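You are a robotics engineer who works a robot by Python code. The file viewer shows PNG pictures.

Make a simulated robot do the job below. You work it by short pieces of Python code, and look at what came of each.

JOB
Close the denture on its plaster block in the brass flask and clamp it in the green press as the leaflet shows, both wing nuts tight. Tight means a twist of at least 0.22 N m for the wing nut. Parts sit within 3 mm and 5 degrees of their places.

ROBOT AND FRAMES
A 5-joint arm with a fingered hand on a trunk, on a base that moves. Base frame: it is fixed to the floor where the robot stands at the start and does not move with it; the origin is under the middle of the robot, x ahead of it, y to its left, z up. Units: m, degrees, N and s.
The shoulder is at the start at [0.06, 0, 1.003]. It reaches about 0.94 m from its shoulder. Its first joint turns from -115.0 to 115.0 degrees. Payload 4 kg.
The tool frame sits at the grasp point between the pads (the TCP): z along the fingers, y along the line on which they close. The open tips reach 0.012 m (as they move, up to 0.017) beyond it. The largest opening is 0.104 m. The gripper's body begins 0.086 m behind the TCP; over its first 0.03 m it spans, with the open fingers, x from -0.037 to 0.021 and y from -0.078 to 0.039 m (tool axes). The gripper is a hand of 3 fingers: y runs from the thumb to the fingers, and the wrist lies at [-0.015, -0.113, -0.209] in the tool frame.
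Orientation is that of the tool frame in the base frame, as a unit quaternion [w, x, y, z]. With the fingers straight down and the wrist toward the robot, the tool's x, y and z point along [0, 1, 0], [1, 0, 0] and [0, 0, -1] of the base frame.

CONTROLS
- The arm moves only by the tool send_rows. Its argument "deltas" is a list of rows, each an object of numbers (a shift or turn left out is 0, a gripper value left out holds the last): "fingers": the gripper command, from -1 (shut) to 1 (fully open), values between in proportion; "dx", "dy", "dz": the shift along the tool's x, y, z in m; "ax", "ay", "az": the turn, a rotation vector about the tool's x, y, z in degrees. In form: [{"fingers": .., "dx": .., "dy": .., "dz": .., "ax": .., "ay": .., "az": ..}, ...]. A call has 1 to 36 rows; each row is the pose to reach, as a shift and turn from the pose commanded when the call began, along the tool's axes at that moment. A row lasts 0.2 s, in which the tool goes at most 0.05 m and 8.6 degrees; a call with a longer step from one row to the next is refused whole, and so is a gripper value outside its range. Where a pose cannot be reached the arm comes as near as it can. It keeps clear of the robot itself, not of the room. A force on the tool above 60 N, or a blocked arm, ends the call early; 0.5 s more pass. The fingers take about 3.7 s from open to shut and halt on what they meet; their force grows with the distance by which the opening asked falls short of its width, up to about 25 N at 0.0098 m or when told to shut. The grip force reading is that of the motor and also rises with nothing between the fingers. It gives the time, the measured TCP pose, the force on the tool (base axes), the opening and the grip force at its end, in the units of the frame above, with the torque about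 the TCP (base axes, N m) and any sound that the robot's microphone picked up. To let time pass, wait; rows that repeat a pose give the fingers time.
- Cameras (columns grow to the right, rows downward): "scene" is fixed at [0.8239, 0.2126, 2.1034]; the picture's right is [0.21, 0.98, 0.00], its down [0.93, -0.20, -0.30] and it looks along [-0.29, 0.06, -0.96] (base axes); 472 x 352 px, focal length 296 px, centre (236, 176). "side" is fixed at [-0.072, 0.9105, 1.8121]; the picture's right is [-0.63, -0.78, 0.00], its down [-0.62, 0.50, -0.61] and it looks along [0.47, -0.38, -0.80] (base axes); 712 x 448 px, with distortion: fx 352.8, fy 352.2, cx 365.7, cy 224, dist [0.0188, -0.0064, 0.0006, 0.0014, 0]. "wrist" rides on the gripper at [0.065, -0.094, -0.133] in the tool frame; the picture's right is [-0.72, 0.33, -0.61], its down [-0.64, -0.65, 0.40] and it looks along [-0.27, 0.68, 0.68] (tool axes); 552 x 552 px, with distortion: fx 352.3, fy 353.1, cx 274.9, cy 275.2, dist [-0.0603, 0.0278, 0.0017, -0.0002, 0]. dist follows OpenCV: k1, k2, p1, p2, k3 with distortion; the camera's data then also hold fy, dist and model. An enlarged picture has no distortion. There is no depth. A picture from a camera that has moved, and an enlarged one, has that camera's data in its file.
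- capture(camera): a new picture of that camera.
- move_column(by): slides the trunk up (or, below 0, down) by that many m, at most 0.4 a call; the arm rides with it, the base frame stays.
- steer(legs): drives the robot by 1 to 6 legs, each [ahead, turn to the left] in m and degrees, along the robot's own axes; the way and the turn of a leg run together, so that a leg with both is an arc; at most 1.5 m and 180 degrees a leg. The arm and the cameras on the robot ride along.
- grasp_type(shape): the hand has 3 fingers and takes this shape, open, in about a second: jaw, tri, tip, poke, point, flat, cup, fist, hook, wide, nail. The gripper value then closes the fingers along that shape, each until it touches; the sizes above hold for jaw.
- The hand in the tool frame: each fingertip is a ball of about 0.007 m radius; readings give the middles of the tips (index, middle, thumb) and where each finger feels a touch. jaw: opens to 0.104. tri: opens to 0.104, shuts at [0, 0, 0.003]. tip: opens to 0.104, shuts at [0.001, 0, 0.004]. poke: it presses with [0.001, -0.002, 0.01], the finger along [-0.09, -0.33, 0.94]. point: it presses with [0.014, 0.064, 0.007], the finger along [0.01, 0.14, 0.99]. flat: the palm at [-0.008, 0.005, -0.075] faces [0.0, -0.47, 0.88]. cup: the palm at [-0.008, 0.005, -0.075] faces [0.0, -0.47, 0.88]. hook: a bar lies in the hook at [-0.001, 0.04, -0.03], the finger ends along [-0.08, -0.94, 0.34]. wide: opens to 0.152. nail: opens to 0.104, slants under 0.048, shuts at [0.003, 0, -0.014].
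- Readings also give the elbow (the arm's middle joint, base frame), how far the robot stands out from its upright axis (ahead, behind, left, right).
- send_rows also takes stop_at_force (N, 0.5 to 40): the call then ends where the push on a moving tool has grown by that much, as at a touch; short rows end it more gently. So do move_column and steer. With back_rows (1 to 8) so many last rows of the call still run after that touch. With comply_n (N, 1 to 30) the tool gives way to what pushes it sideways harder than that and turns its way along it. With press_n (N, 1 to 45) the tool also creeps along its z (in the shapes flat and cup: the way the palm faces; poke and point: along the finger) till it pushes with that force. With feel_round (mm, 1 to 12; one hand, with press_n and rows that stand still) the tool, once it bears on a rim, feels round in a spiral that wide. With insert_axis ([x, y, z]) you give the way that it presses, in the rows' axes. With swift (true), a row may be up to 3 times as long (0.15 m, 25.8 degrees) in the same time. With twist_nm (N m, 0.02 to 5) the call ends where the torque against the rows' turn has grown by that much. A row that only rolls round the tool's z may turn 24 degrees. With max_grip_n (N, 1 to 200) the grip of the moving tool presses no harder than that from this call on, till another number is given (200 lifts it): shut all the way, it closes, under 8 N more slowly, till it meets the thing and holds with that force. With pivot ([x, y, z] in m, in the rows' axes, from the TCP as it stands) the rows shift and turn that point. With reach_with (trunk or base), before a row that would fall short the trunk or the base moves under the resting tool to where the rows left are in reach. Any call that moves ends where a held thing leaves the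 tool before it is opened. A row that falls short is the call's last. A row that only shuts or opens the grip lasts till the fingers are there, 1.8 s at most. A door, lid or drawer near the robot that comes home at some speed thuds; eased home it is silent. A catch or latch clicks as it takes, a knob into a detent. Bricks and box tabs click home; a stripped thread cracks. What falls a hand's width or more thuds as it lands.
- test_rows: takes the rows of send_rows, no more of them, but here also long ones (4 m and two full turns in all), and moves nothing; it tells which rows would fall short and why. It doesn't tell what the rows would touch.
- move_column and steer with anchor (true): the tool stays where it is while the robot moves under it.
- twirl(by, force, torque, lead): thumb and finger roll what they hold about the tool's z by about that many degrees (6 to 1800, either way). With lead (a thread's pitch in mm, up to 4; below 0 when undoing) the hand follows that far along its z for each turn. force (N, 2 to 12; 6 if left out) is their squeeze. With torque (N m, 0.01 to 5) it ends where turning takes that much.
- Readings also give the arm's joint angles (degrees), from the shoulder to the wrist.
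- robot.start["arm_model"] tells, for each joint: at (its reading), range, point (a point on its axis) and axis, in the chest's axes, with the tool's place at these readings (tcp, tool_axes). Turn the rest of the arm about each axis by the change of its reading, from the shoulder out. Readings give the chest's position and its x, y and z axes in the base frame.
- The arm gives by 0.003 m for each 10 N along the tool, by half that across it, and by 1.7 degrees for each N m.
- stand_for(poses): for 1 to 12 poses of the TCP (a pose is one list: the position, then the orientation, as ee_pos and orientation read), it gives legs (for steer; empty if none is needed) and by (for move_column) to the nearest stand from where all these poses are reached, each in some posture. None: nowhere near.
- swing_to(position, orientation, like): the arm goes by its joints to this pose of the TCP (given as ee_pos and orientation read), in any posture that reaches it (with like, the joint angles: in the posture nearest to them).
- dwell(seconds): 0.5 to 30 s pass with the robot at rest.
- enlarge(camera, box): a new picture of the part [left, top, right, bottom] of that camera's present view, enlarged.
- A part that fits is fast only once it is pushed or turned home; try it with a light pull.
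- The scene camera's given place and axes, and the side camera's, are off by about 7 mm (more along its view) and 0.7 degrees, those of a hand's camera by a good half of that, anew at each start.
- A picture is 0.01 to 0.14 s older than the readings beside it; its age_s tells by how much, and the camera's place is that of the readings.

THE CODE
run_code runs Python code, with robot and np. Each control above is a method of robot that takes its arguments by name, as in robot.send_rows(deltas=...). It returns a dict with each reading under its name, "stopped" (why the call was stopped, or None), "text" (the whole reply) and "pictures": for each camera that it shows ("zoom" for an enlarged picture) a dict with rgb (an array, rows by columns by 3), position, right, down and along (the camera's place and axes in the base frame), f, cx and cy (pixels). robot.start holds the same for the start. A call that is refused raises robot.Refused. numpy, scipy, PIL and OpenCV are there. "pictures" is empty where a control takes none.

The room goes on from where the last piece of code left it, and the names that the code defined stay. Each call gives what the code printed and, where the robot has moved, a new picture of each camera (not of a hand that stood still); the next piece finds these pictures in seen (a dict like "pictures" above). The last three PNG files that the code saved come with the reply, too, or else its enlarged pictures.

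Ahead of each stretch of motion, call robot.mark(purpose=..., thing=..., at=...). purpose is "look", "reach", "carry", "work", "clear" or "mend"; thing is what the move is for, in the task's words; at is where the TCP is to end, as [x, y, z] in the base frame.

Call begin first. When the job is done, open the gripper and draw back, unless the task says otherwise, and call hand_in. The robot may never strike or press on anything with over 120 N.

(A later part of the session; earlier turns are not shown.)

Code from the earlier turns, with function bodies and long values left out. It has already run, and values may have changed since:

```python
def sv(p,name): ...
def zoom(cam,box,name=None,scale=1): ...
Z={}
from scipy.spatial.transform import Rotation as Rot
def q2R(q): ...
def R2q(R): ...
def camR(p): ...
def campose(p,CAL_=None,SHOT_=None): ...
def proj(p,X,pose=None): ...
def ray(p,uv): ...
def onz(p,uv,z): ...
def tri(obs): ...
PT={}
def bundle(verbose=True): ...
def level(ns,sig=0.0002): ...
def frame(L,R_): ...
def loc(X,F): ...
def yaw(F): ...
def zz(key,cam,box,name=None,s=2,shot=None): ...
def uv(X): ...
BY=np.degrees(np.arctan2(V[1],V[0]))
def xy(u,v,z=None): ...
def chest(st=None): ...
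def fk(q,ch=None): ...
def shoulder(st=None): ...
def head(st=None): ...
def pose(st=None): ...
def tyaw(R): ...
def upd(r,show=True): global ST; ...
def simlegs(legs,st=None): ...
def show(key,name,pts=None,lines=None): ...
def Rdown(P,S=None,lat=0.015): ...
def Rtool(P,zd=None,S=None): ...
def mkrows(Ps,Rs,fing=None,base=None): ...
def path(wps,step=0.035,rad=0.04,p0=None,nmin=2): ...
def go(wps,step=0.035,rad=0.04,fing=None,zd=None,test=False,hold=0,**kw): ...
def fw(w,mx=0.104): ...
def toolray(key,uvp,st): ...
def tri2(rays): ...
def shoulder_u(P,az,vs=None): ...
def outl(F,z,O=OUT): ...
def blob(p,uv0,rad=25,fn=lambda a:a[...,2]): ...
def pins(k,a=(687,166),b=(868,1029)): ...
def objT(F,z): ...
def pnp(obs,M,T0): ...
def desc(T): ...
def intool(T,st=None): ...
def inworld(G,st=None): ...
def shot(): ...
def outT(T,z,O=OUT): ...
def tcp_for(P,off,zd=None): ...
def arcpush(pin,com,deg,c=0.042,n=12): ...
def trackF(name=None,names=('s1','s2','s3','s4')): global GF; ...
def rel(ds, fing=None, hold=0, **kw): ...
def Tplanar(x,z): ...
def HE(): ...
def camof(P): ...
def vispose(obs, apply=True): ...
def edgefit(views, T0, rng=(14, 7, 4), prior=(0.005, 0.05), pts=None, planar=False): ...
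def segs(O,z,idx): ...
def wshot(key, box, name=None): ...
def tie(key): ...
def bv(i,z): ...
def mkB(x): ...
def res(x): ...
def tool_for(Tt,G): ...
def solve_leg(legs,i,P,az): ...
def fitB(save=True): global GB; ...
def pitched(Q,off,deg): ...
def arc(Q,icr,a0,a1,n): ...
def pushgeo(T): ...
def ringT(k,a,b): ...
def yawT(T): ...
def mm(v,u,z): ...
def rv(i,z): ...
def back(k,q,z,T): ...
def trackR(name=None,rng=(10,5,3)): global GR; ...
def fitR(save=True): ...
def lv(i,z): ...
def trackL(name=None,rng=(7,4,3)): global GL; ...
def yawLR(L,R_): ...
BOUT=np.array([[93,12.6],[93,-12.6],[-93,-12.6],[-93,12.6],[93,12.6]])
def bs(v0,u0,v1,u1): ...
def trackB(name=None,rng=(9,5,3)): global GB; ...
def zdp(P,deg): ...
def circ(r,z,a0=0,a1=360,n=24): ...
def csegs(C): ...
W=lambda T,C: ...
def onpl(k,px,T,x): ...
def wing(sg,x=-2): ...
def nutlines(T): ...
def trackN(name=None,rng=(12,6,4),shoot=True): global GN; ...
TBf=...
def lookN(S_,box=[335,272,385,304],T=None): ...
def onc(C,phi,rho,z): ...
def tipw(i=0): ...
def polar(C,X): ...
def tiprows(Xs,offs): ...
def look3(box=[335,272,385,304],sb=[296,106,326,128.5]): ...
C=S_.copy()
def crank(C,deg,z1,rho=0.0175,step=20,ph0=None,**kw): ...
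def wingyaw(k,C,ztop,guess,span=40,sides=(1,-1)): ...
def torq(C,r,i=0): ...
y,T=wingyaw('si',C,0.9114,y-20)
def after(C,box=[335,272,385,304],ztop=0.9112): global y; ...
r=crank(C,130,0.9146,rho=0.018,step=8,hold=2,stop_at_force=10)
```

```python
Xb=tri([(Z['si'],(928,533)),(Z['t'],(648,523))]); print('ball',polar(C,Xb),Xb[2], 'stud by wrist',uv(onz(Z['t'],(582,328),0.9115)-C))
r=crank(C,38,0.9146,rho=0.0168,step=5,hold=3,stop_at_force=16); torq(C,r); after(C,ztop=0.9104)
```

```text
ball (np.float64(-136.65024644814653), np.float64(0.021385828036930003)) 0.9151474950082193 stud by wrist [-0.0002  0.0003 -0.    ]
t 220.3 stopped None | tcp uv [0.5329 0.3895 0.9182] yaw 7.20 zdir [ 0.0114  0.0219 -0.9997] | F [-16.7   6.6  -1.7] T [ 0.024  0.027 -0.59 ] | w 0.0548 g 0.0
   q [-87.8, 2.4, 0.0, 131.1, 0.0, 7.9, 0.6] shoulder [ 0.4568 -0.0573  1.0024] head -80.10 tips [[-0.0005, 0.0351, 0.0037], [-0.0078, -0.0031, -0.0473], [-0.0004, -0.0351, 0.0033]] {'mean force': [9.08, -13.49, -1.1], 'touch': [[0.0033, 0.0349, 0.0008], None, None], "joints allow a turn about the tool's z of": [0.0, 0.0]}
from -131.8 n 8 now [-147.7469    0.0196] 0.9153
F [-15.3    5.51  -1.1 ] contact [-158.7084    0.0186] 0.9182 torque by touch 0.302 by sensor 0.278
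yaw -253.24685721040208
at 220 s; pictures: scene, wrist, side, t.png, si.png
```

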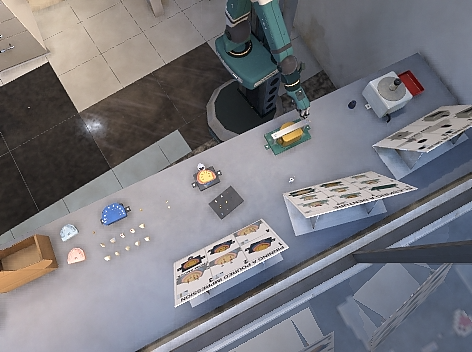

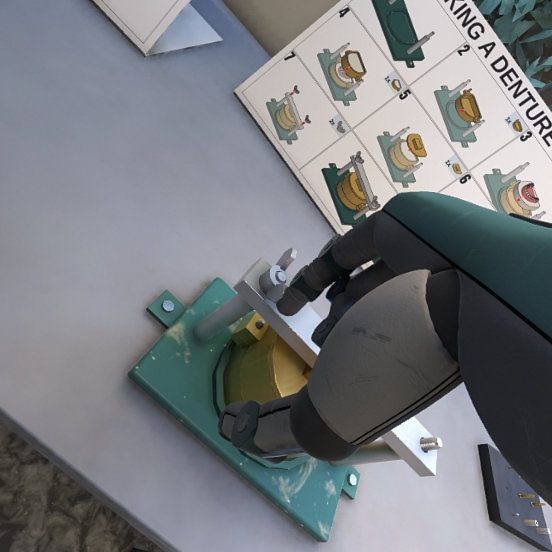

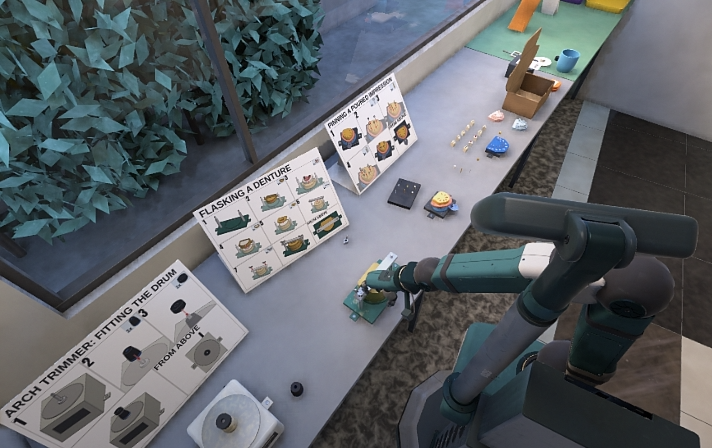

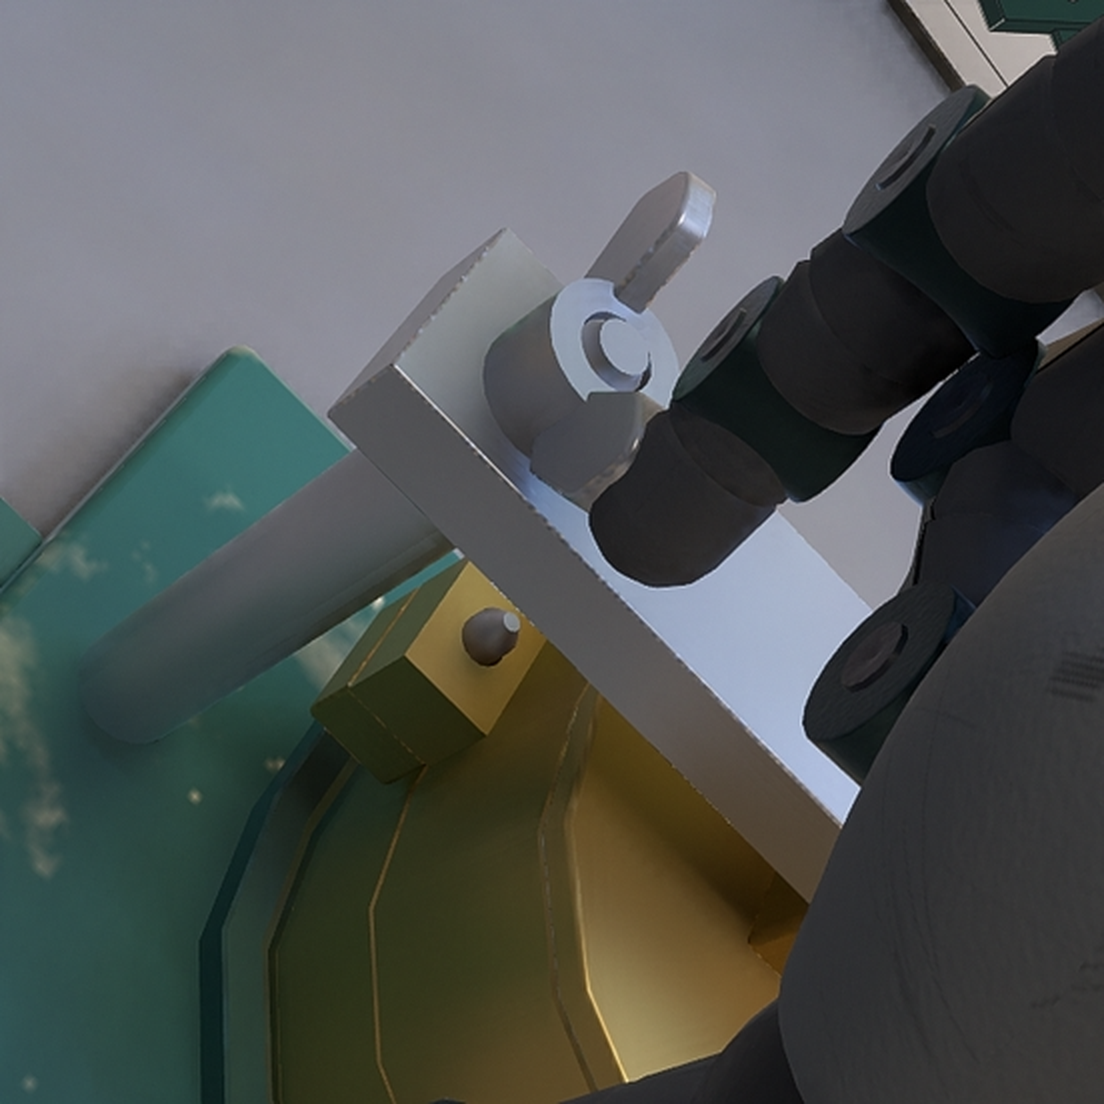

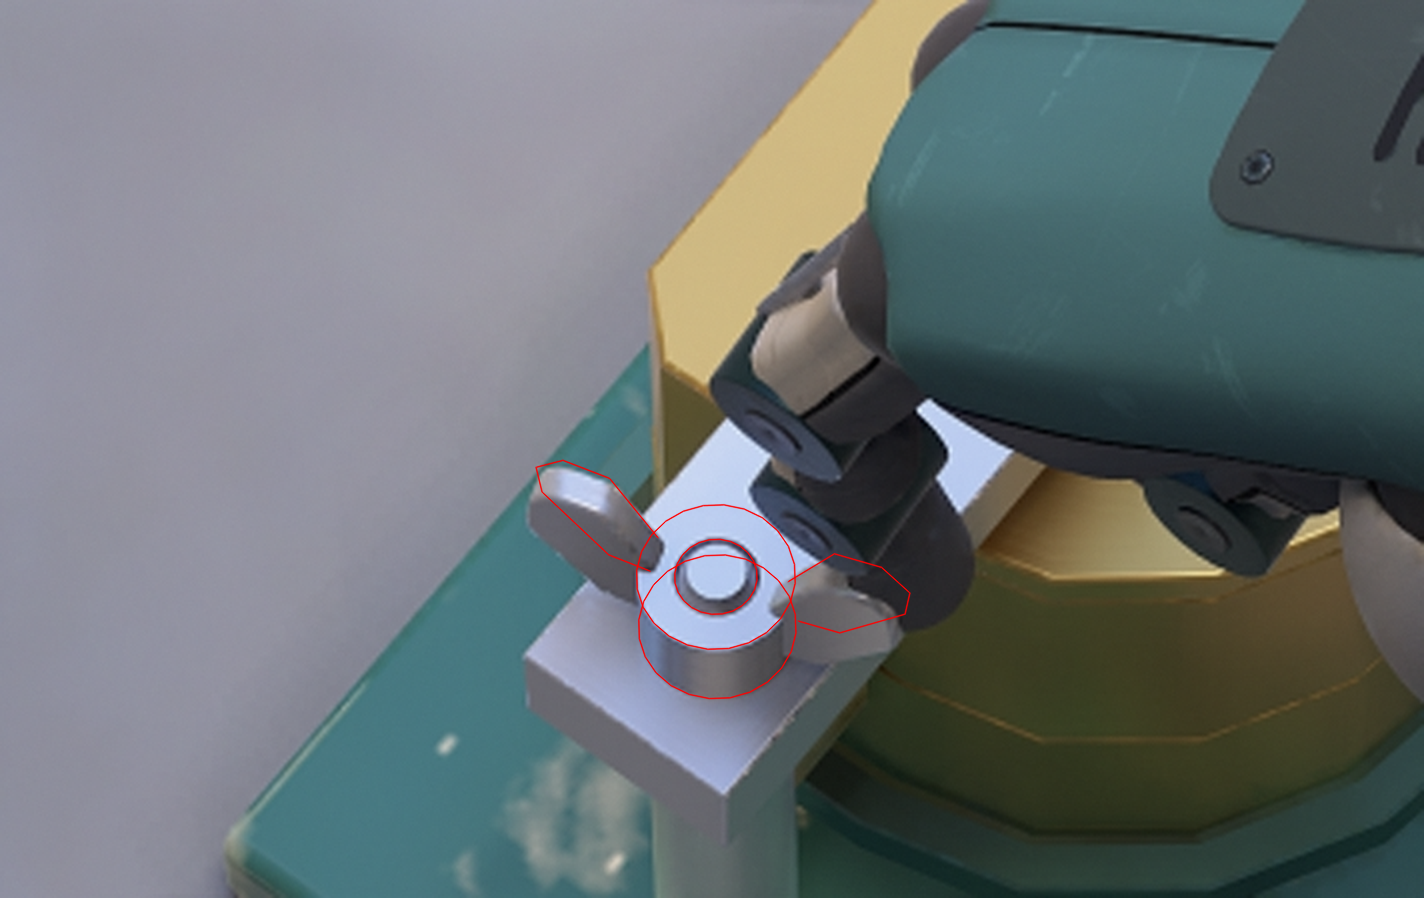

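```python
def push(C,y,s,inw=0.0005,n=2,**kw):
    a=np.radians(y+90); er=xy(np.sin(a),np.cos(a),0); et=xy(-np.cos(a),np.sin(a),0); d=et*s-er*inw
    return rel([d*(i+1)/n for i in range(n)],**kw)
r=push(C,y,0.0022,0.0006,hold=4); torq(C,r); after(C,ztop=0.9104)
```

```text
t 221.7 stopped None | tcp uv [0.5332 0.3899 0.9182] yaw 7.29 zdir [ 0.0124  0.0291 -0.9995] | F [-20.1   5.3  -1.4] T [ 0.034 -0.012 -0.73 ] | w 0.0545 g 0.1
   q [-88.0, 2.3, 0.0, 131.2, 0.0, 7.7, 0.6] shoulder [ 0.4565 -0.0572  1.0024] head -80.10 tips [[0.0, 0.034, 0.0042], [-0.0078, -0.0031, -0.0473], [-0.0004, -0.0351, 0.0033]] {'mean force': [9.65, -17.53, -2.0], 'touch': [[0.004, 0.0354, 0.0005], None, None], "joints allow a turn about the tool's z of": [0.0, 0.0]}
F [-19.36   5.07  -2.  ] contact [-161.2231    0.0175] 0.9188 torque by touch 0.349 by sensor 0.331
yaw -256.68159765785936
at 222 s; pictures: scene, wrist, side, t.png, si.png
```

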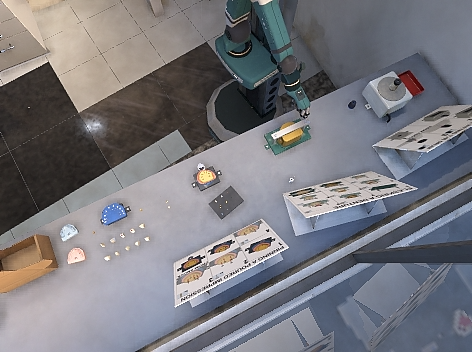

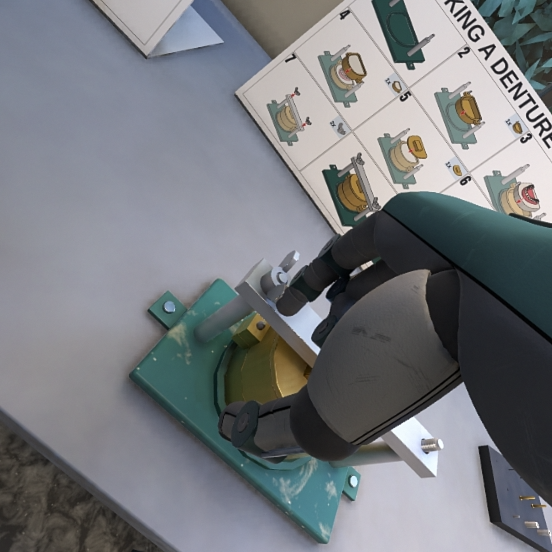

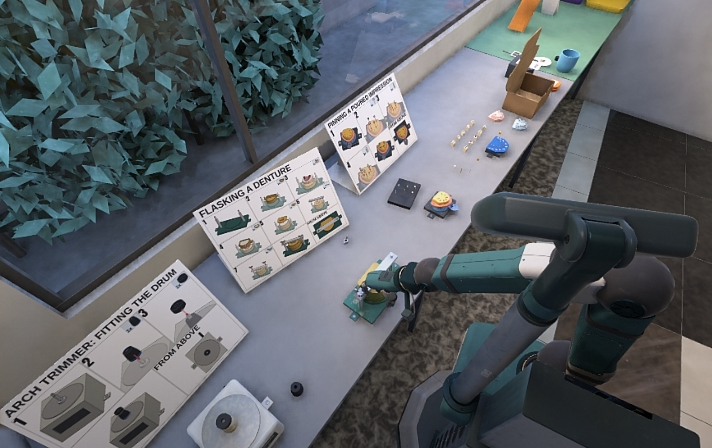

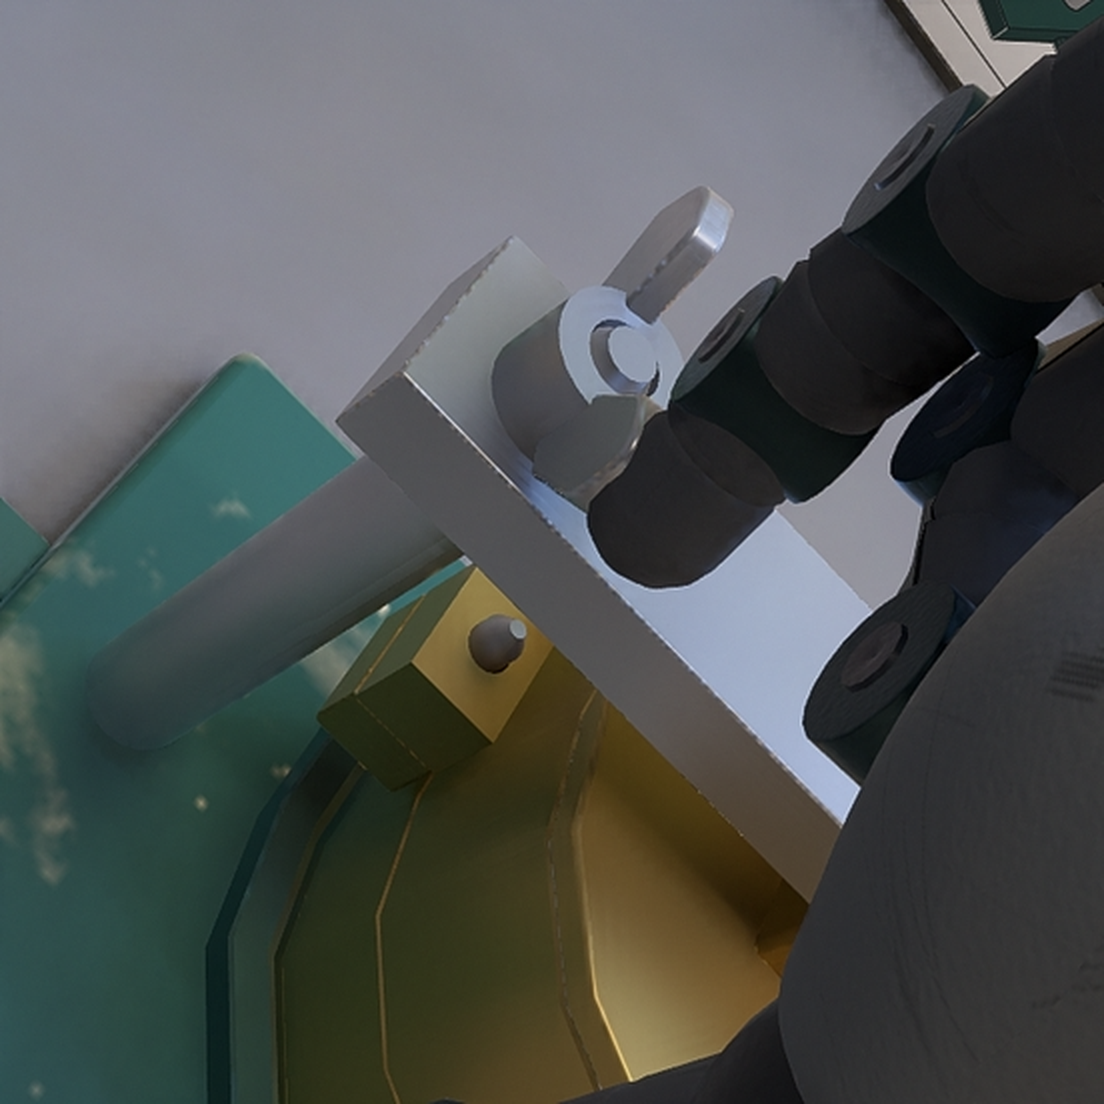

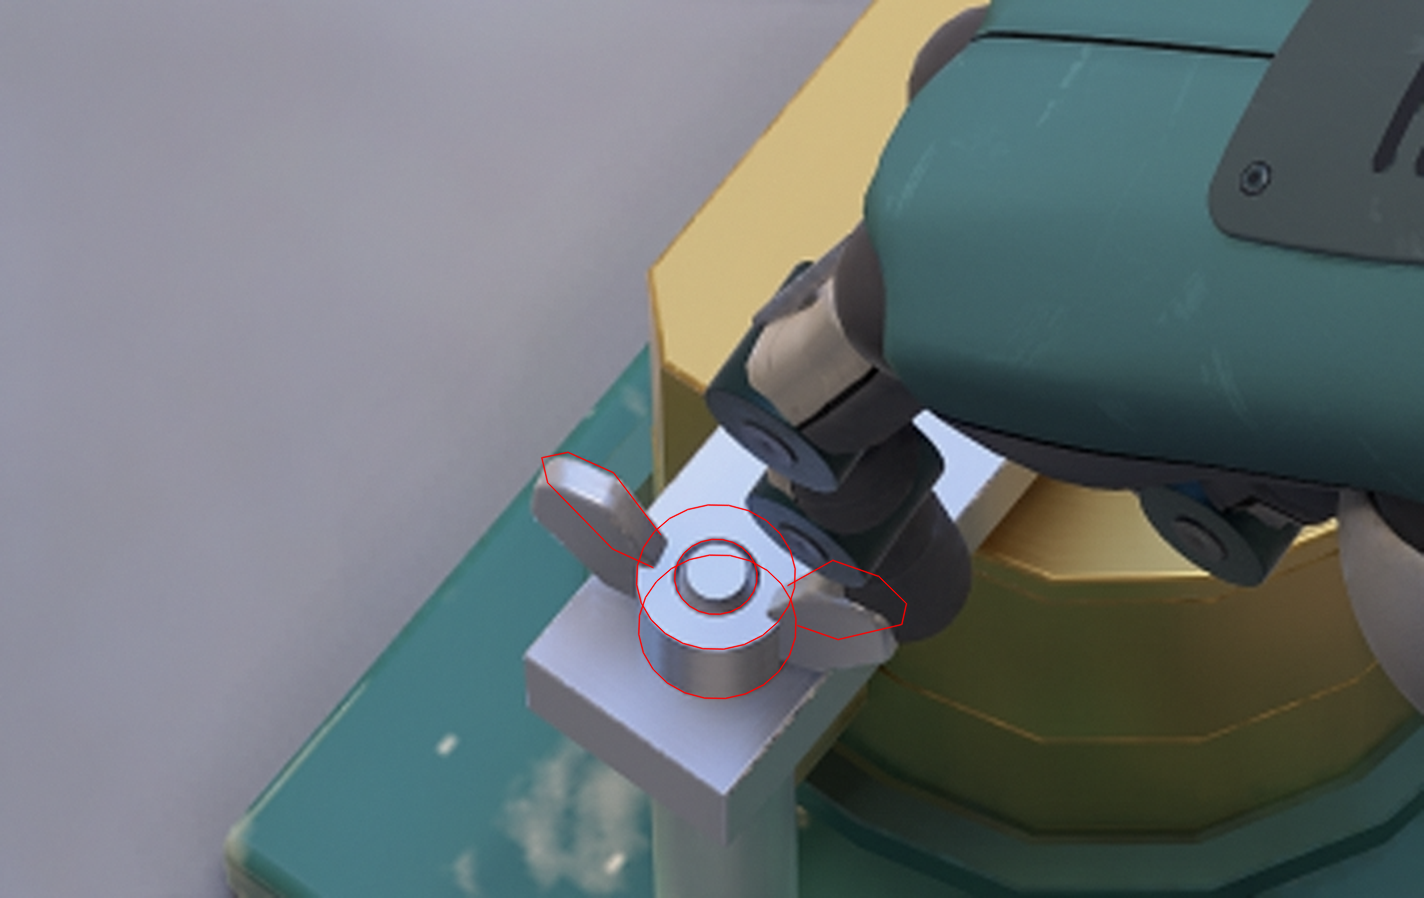

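```python
yL=y; a=np.radians(y+90); et=xy(-np.cos(a),np.sin(a),0); p,R=pose()
robot.mark(purpose='clear',thing='left wing nut',at=(p-et*0.016+[0,0,0.026]).tolist())
rel([-et*0.005,-et*0.011,-et*0.016+[0,0,0.004],-et*0.021+[0,0,0.015],-et*0.026+[0,0,0.026]])
zz('si','side',[335,272,385,304]); y,T=wingyaw('si',C,0.9104,yL,25); print('yaw after release',y,'was',yL); show('si','si.png',None,nutlines(T))
for n in 'ABCDEFGHIJK': print(n,uv(PT[n]))
zz('l1','scene',[275,165,345,240],'l1.png',2); zz('l2','side',[290,135,380,250],'l2.png',2)
```

```text
t 223.9 stopped None | tcp uv [0.5189 0.3942 0.9455] yaw 5.49 zdir [ 0.005   0.0273 -0.9996] | F [ 0.4 -0.1 -0.2] T [-0.005 -0.022 -0.03 ] | w 0.0538 g 0.1
   q [-85.8, 0.0, 0.0, 128.5, 0.0, 12.9, 0.3] shoulder [ 0.4578 -0.0567  1.0032] head -80.09 tips [[0.0, 0.034, 0.0042], [-0.0078, -0.0031, -0.0473], [-0.0004, -0.0351, 0.0033]] {"joints allow a turn about the tool's z of": [0.0, 0.0]}
yaw after release -256.68159765785936 was -256.68159765785936

A [0.4674 0.4661 0.8131]
B [0.4971 0.461  0.813 ]
C [0.4833 0.4197 0.8131]
D [0.4713 0.4321 0.8131]
E [0.459  0.4286 0.8132]
F [0.46   0.4072 0.8131]
G [0.5619 0.3997 0.8132]
H [0.406 0.455 0.813]
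I [0.5431 0.4832 0.813 ]
J [0.5325 0.4354 0.8131]
K [0.3811 0.4783 0.8132]
at 224 s; pictures: scene, wrist, side, si.png, l1.png, l2.png
```

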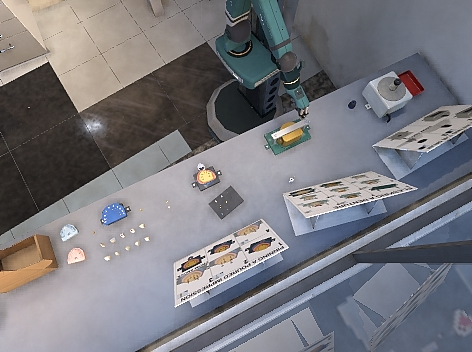

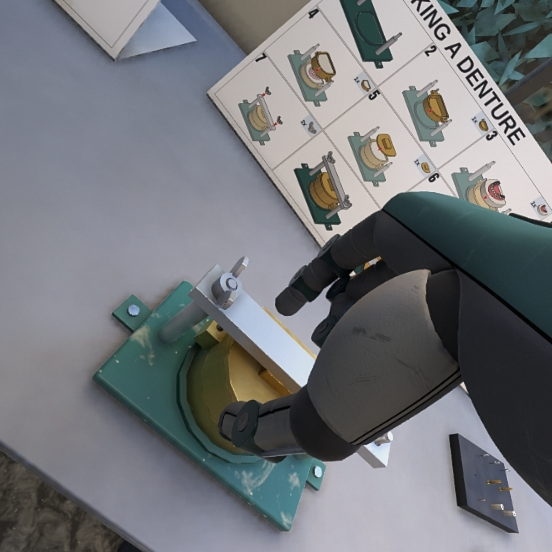

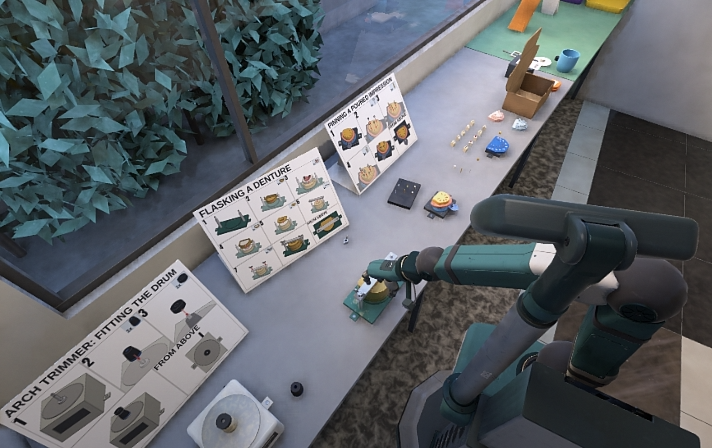

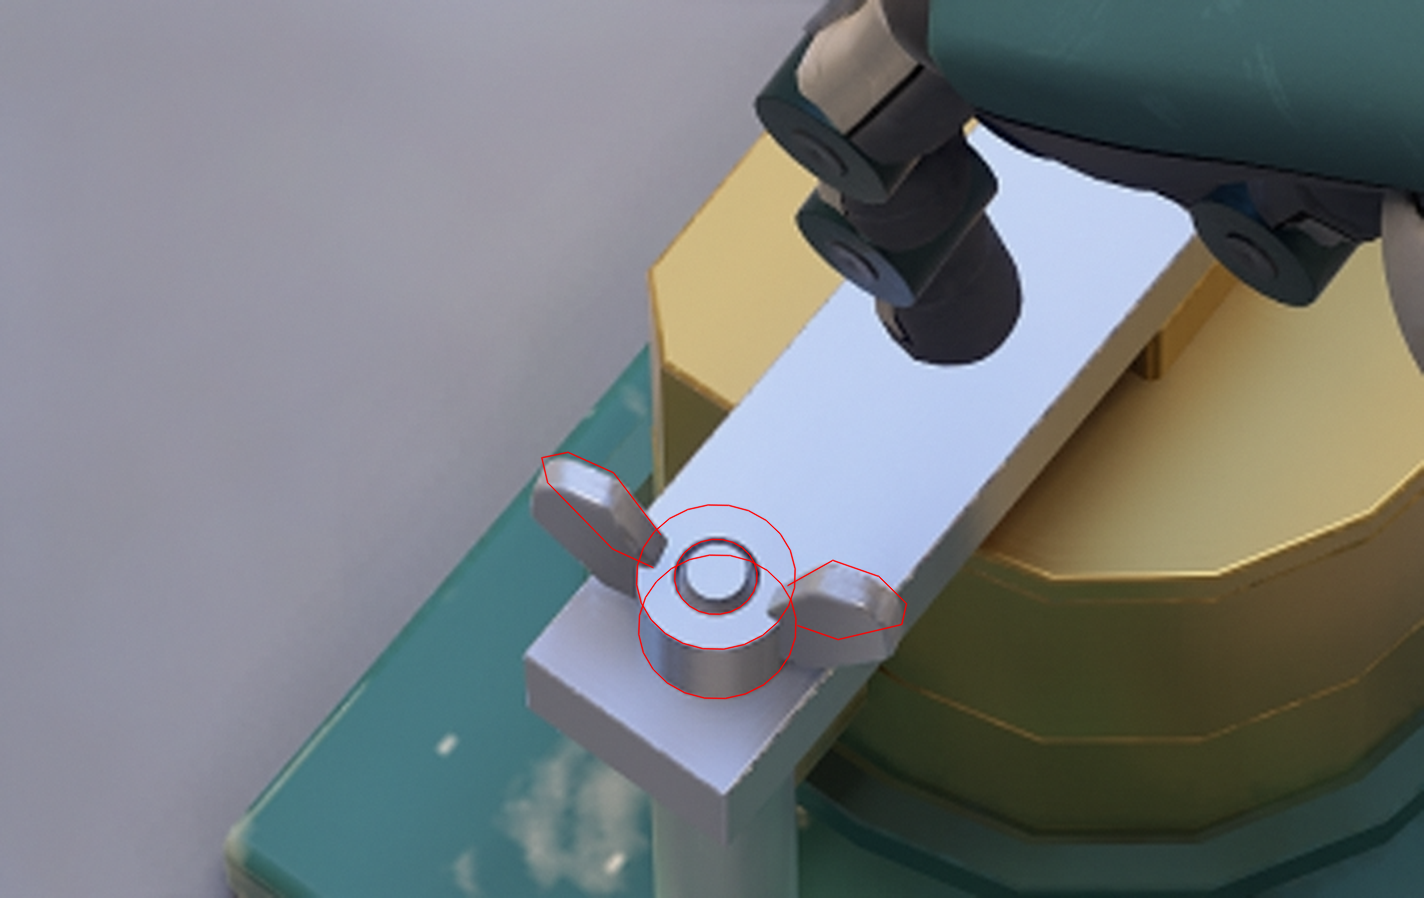

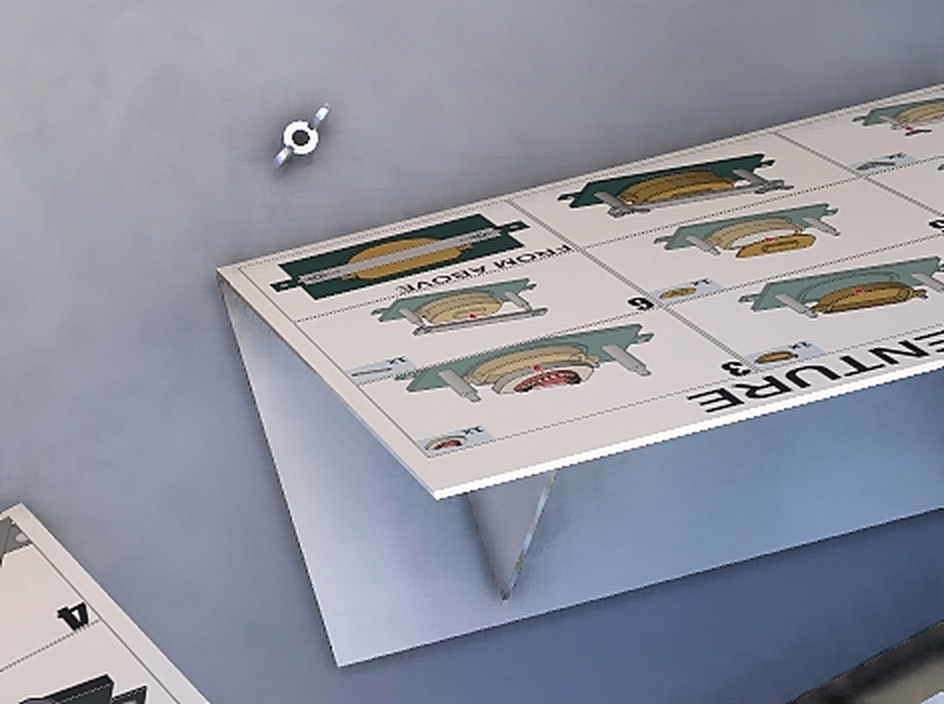

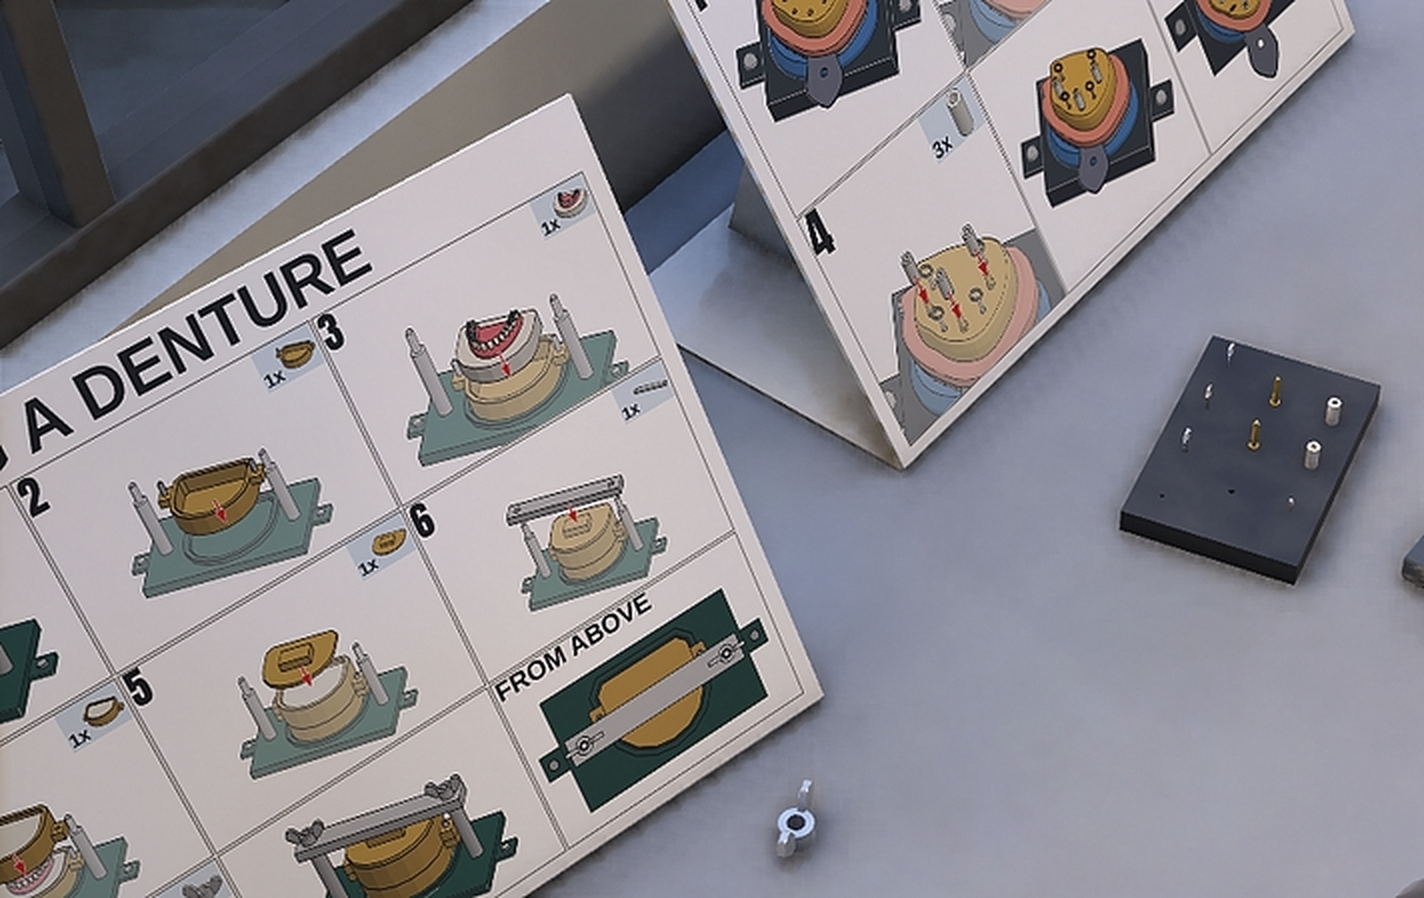

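```python
Lb=tri([(Z['l1'],(217,269)),(Z['l2'],(824,694))]); Lt=tri([(Z['l1'],(434,490)),(Z['l2'],(569,95))]); print(uv(Lb),uv(Lt))
nl=np.cross(xy(0.406,0.085,0),Lt-Lb); nl/=np.linalg.norm(nl); nl*=np.sign(nl[2])
Xn=PT['nutR'].copy(); zd=zdp(Xn,1.5); Xn[2]=0.8092; Pn=tcp_for(Xn,[0,-0.0008,0.0035],zd); Rn=Rtool(Pn,zd)
cl=[nl@(Pn+Rn@np.array(o)-Lb) for o in [(0,0.03,0.008),(-0.01,0.045,-0.02),(-0.028,0.055,-0.045),(-0.03,0.045,-0.09)]]; print(np.round(cl,3))
if min(cl)>0.008:
    robot.mark(purpose='reach',thing='right wing nut',at=Pn.tolist())
    go([xy(0.42,0.565,0.945),Pn+[0,0,0.03]],step=0.028,rad=0.05,zd=zd,fing=fw(0.029))
    wshot('t',[160,260,360,460]); show('t','t.png',{'n':PT['nutR']})
```

```text
[0.3141 0.6717 0.8071] [0.2829 0.8186 1.0665]
[0.017 0.018 0.021 0.053]
t 227.2 stopped None | tcp uv [0.3815 0.6365 0.8423] yaw -7.50 zdir [-0.002   0.0255 -0.9997] | F [-1.4  0.3 -1.2] T [0.041 0.    0.   ] | w 0.0288 g 0.2
   q [-72.6, 44.7, 0.0, 79.7, 0.0, 17.0, 0.0] shoulder [ 0.4579 -0.0568  1.0032] head -80.08 tips [[-0.0002, 0.0211, 0.0045], [-0.0092, -0.0031, -0.0472], [-0.0005, -0.0228, 0.0035]] {"joints allow a turn about the tool's z of": [0.0, 0.0]}
n [410. 619.];
at 227 s; pictures: scene, wrist, side, t.png
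```

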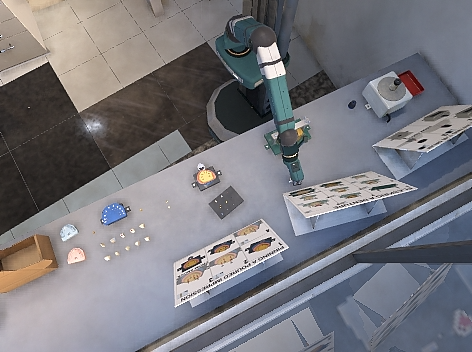

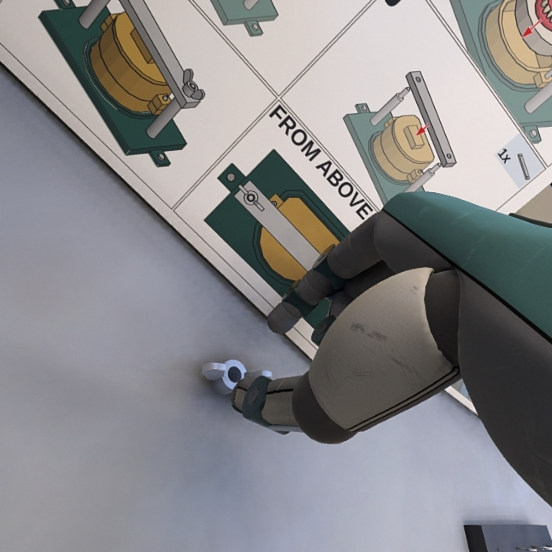

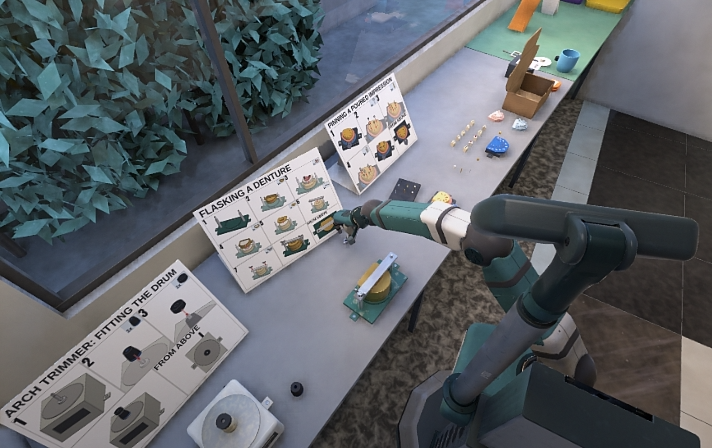

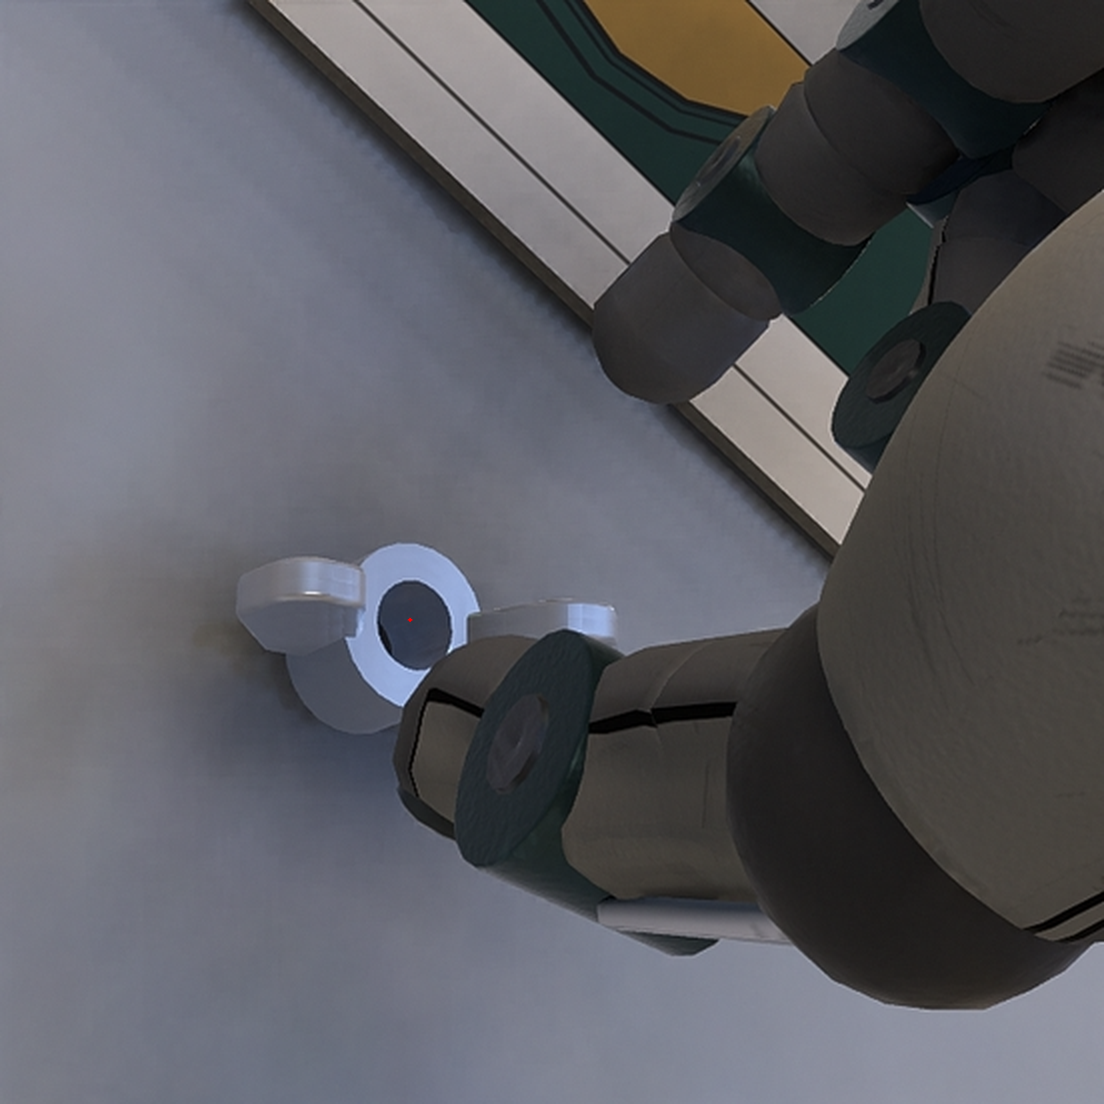

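```python
Xn=onz(Z['t'],(415,625),0.8120); print(uv(Xn),uv(PT['nutR']))
Xn[2]=0.8091; Pn=tcp_for(Xn,[0,-0.0008,0.0035],zd); print(uv(Pn))
go([Pn+[0,0,0.014],Pn],step=0.008,rad=0.01,zd=zd,stop_at_force=4)
TN=(PT['nutR'],Rot.from_rotvec([0,0,np.radians(BY+20.5)]).as_matrix())
lookN(None,box=[320,220,376,256],T=TN)
```

```text
[0.38   0.6335 0.812 ] [0.3808 0.6336 0.8122]
[0.3799 0.6342 0.8126]
t 229.1 stopped None | tcp uv [0.3791 0.6343 0.8136] yaw -7.50 zdir [-0.0048  0.025  -0.9997] | F [ 0.4 -0.3  2.2] T [0.044 0.032 0.02 ] | w 0.0289 g 0.1
   q [-72.4, 47.1, 0.0, 80.7, 0.0, 13.7, -0.2] shoulder [ 0.4579 -0.057   1.0033] head -80.08 tips [[-0.0002, 0.0211, 0.0045], [-0.0092, -0.0031, -0.0472], [-0.0008, -0.0229, 0.0029]] {'touch': [None, None, [0.0033, -0.026, 0.0118]], "joints allow a turn about the tool's z of": [0.0, 0.0]}
at 229 s; pictures: scene, wrist, side, t.png, si.png
```

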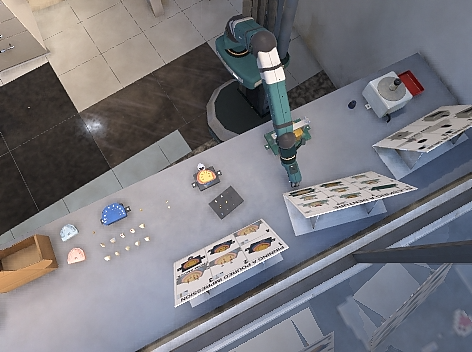

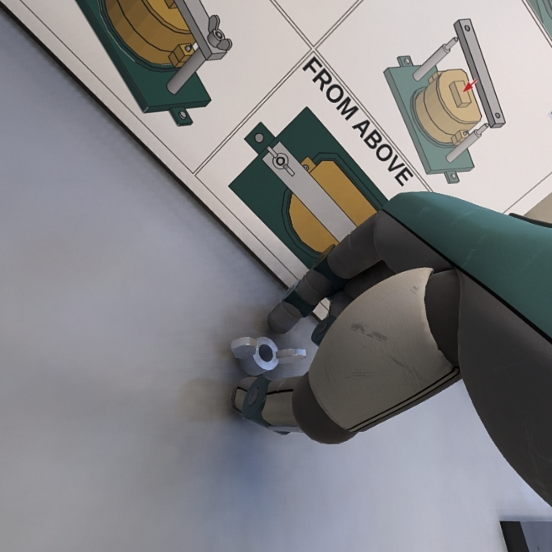

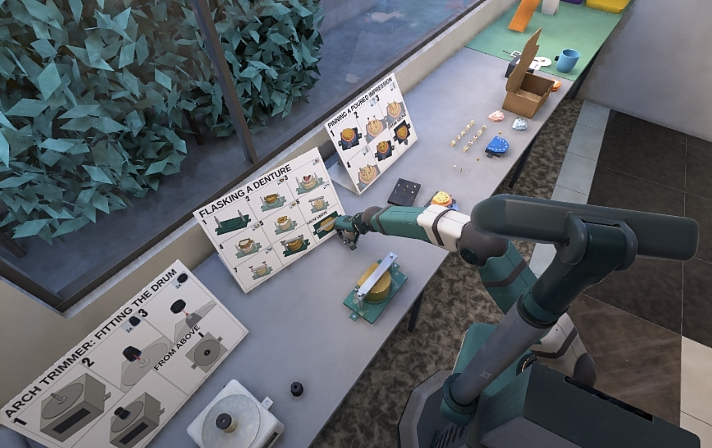

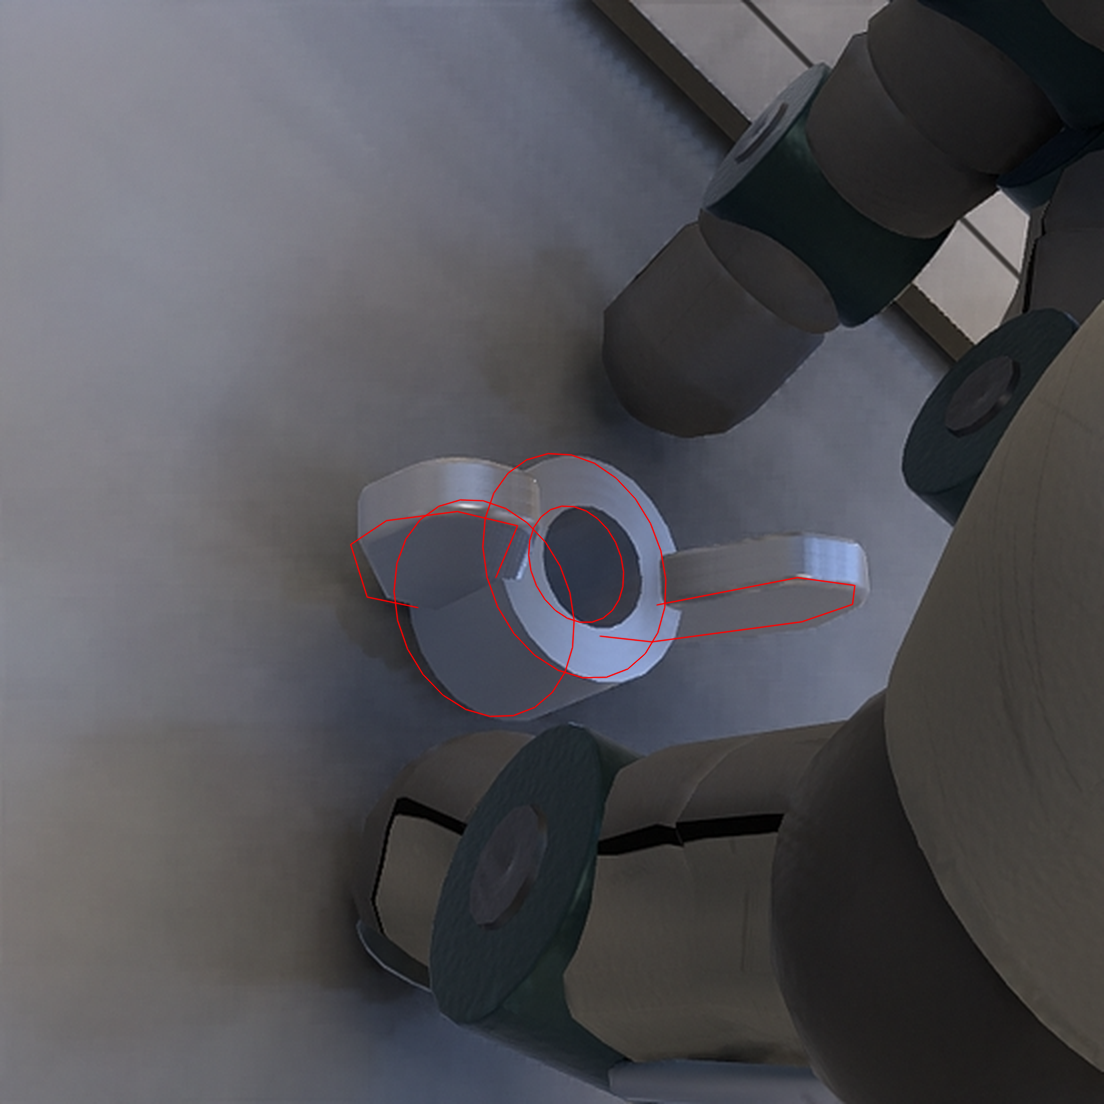

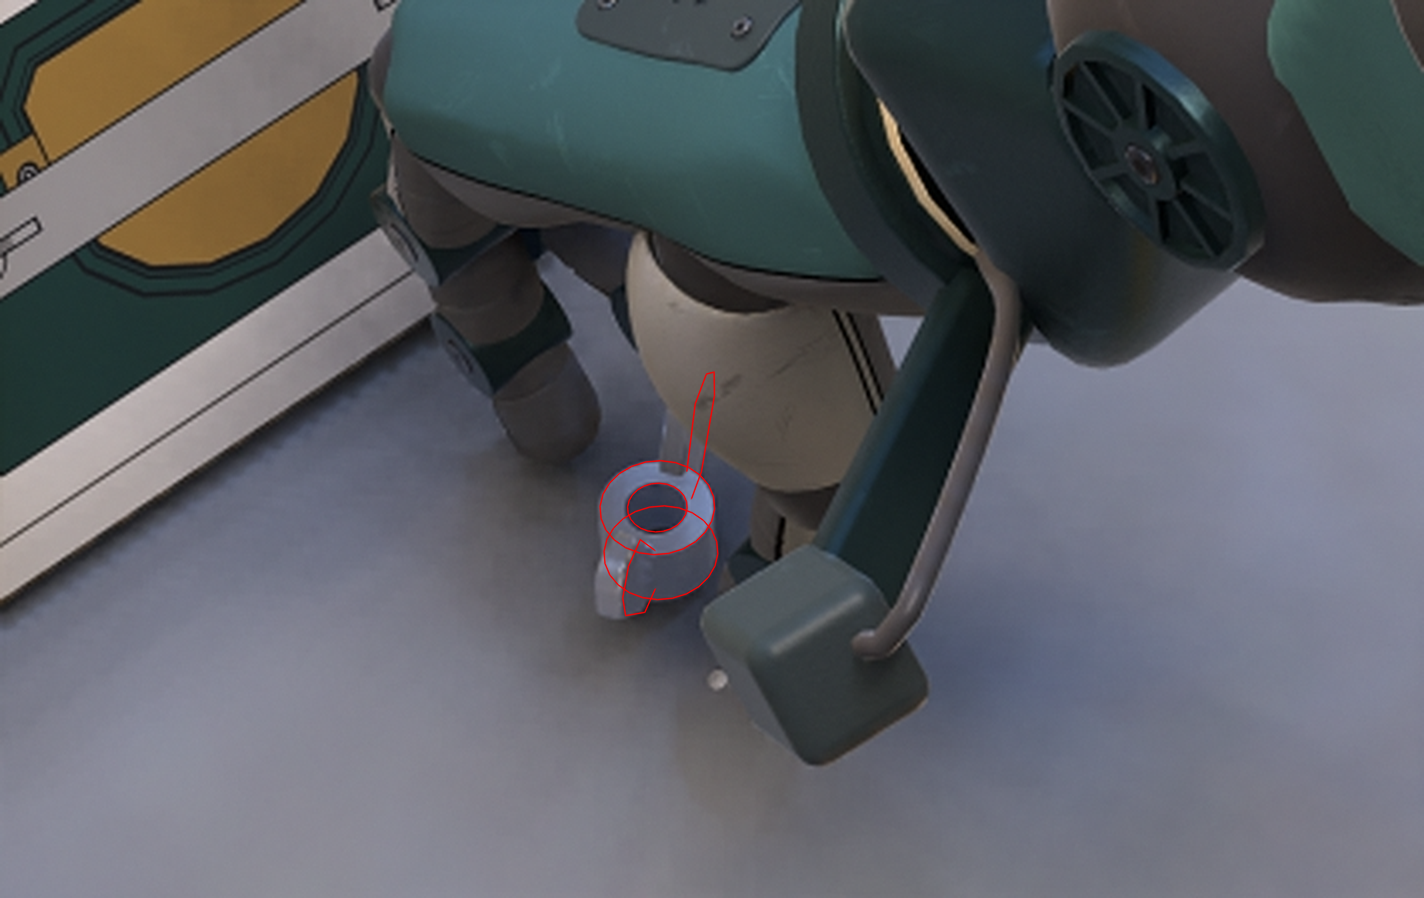

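```python
TN=(onz(Z['t'],(593,567),0.8125),TN[1]); GN=intool(TN); print(GN[0]*1000)
upd(robot.send_rows(deltas=[{'fingers':-1}],max_grip_n=7))
lookN(None,box=[320,220,376,256],T=inworld(GN))
```

```text
[ 0.4211 -0.4474  1.0884]
t 230.8 stopped None | tcp uv [0.3791 0.6342 0.8134] yaw -7.50 zdir [-0.0048  0.025  -0.9997] | F [-0.9 -0.1  2.1] T [ 0.01  -0.039  0.01 ] | w 0.0104 g 6.9
   q [-72.4, 47.1, 0.0, 80.8, 0.0, 13.7, -0.2] shoulder [ 0.4579 -0.0569  1.0032] head -80.08 tips [[0.0005, 0.0113, 0.0046], [-0.01, -0.0034, -0.0531], [0.0001, -0.0139, 0.0024]] {'mean force': [-0.72, -0.1, 2.21], 'touch': [[0.001, 0.007, 0.0043], None, [0.0004, -0.0094, 0.0056]], "joints allow a turn about the tool's z of": [0.0, 0.0]}
at 231 s; pictures: scene, wrist, side, t.png, si.png
```

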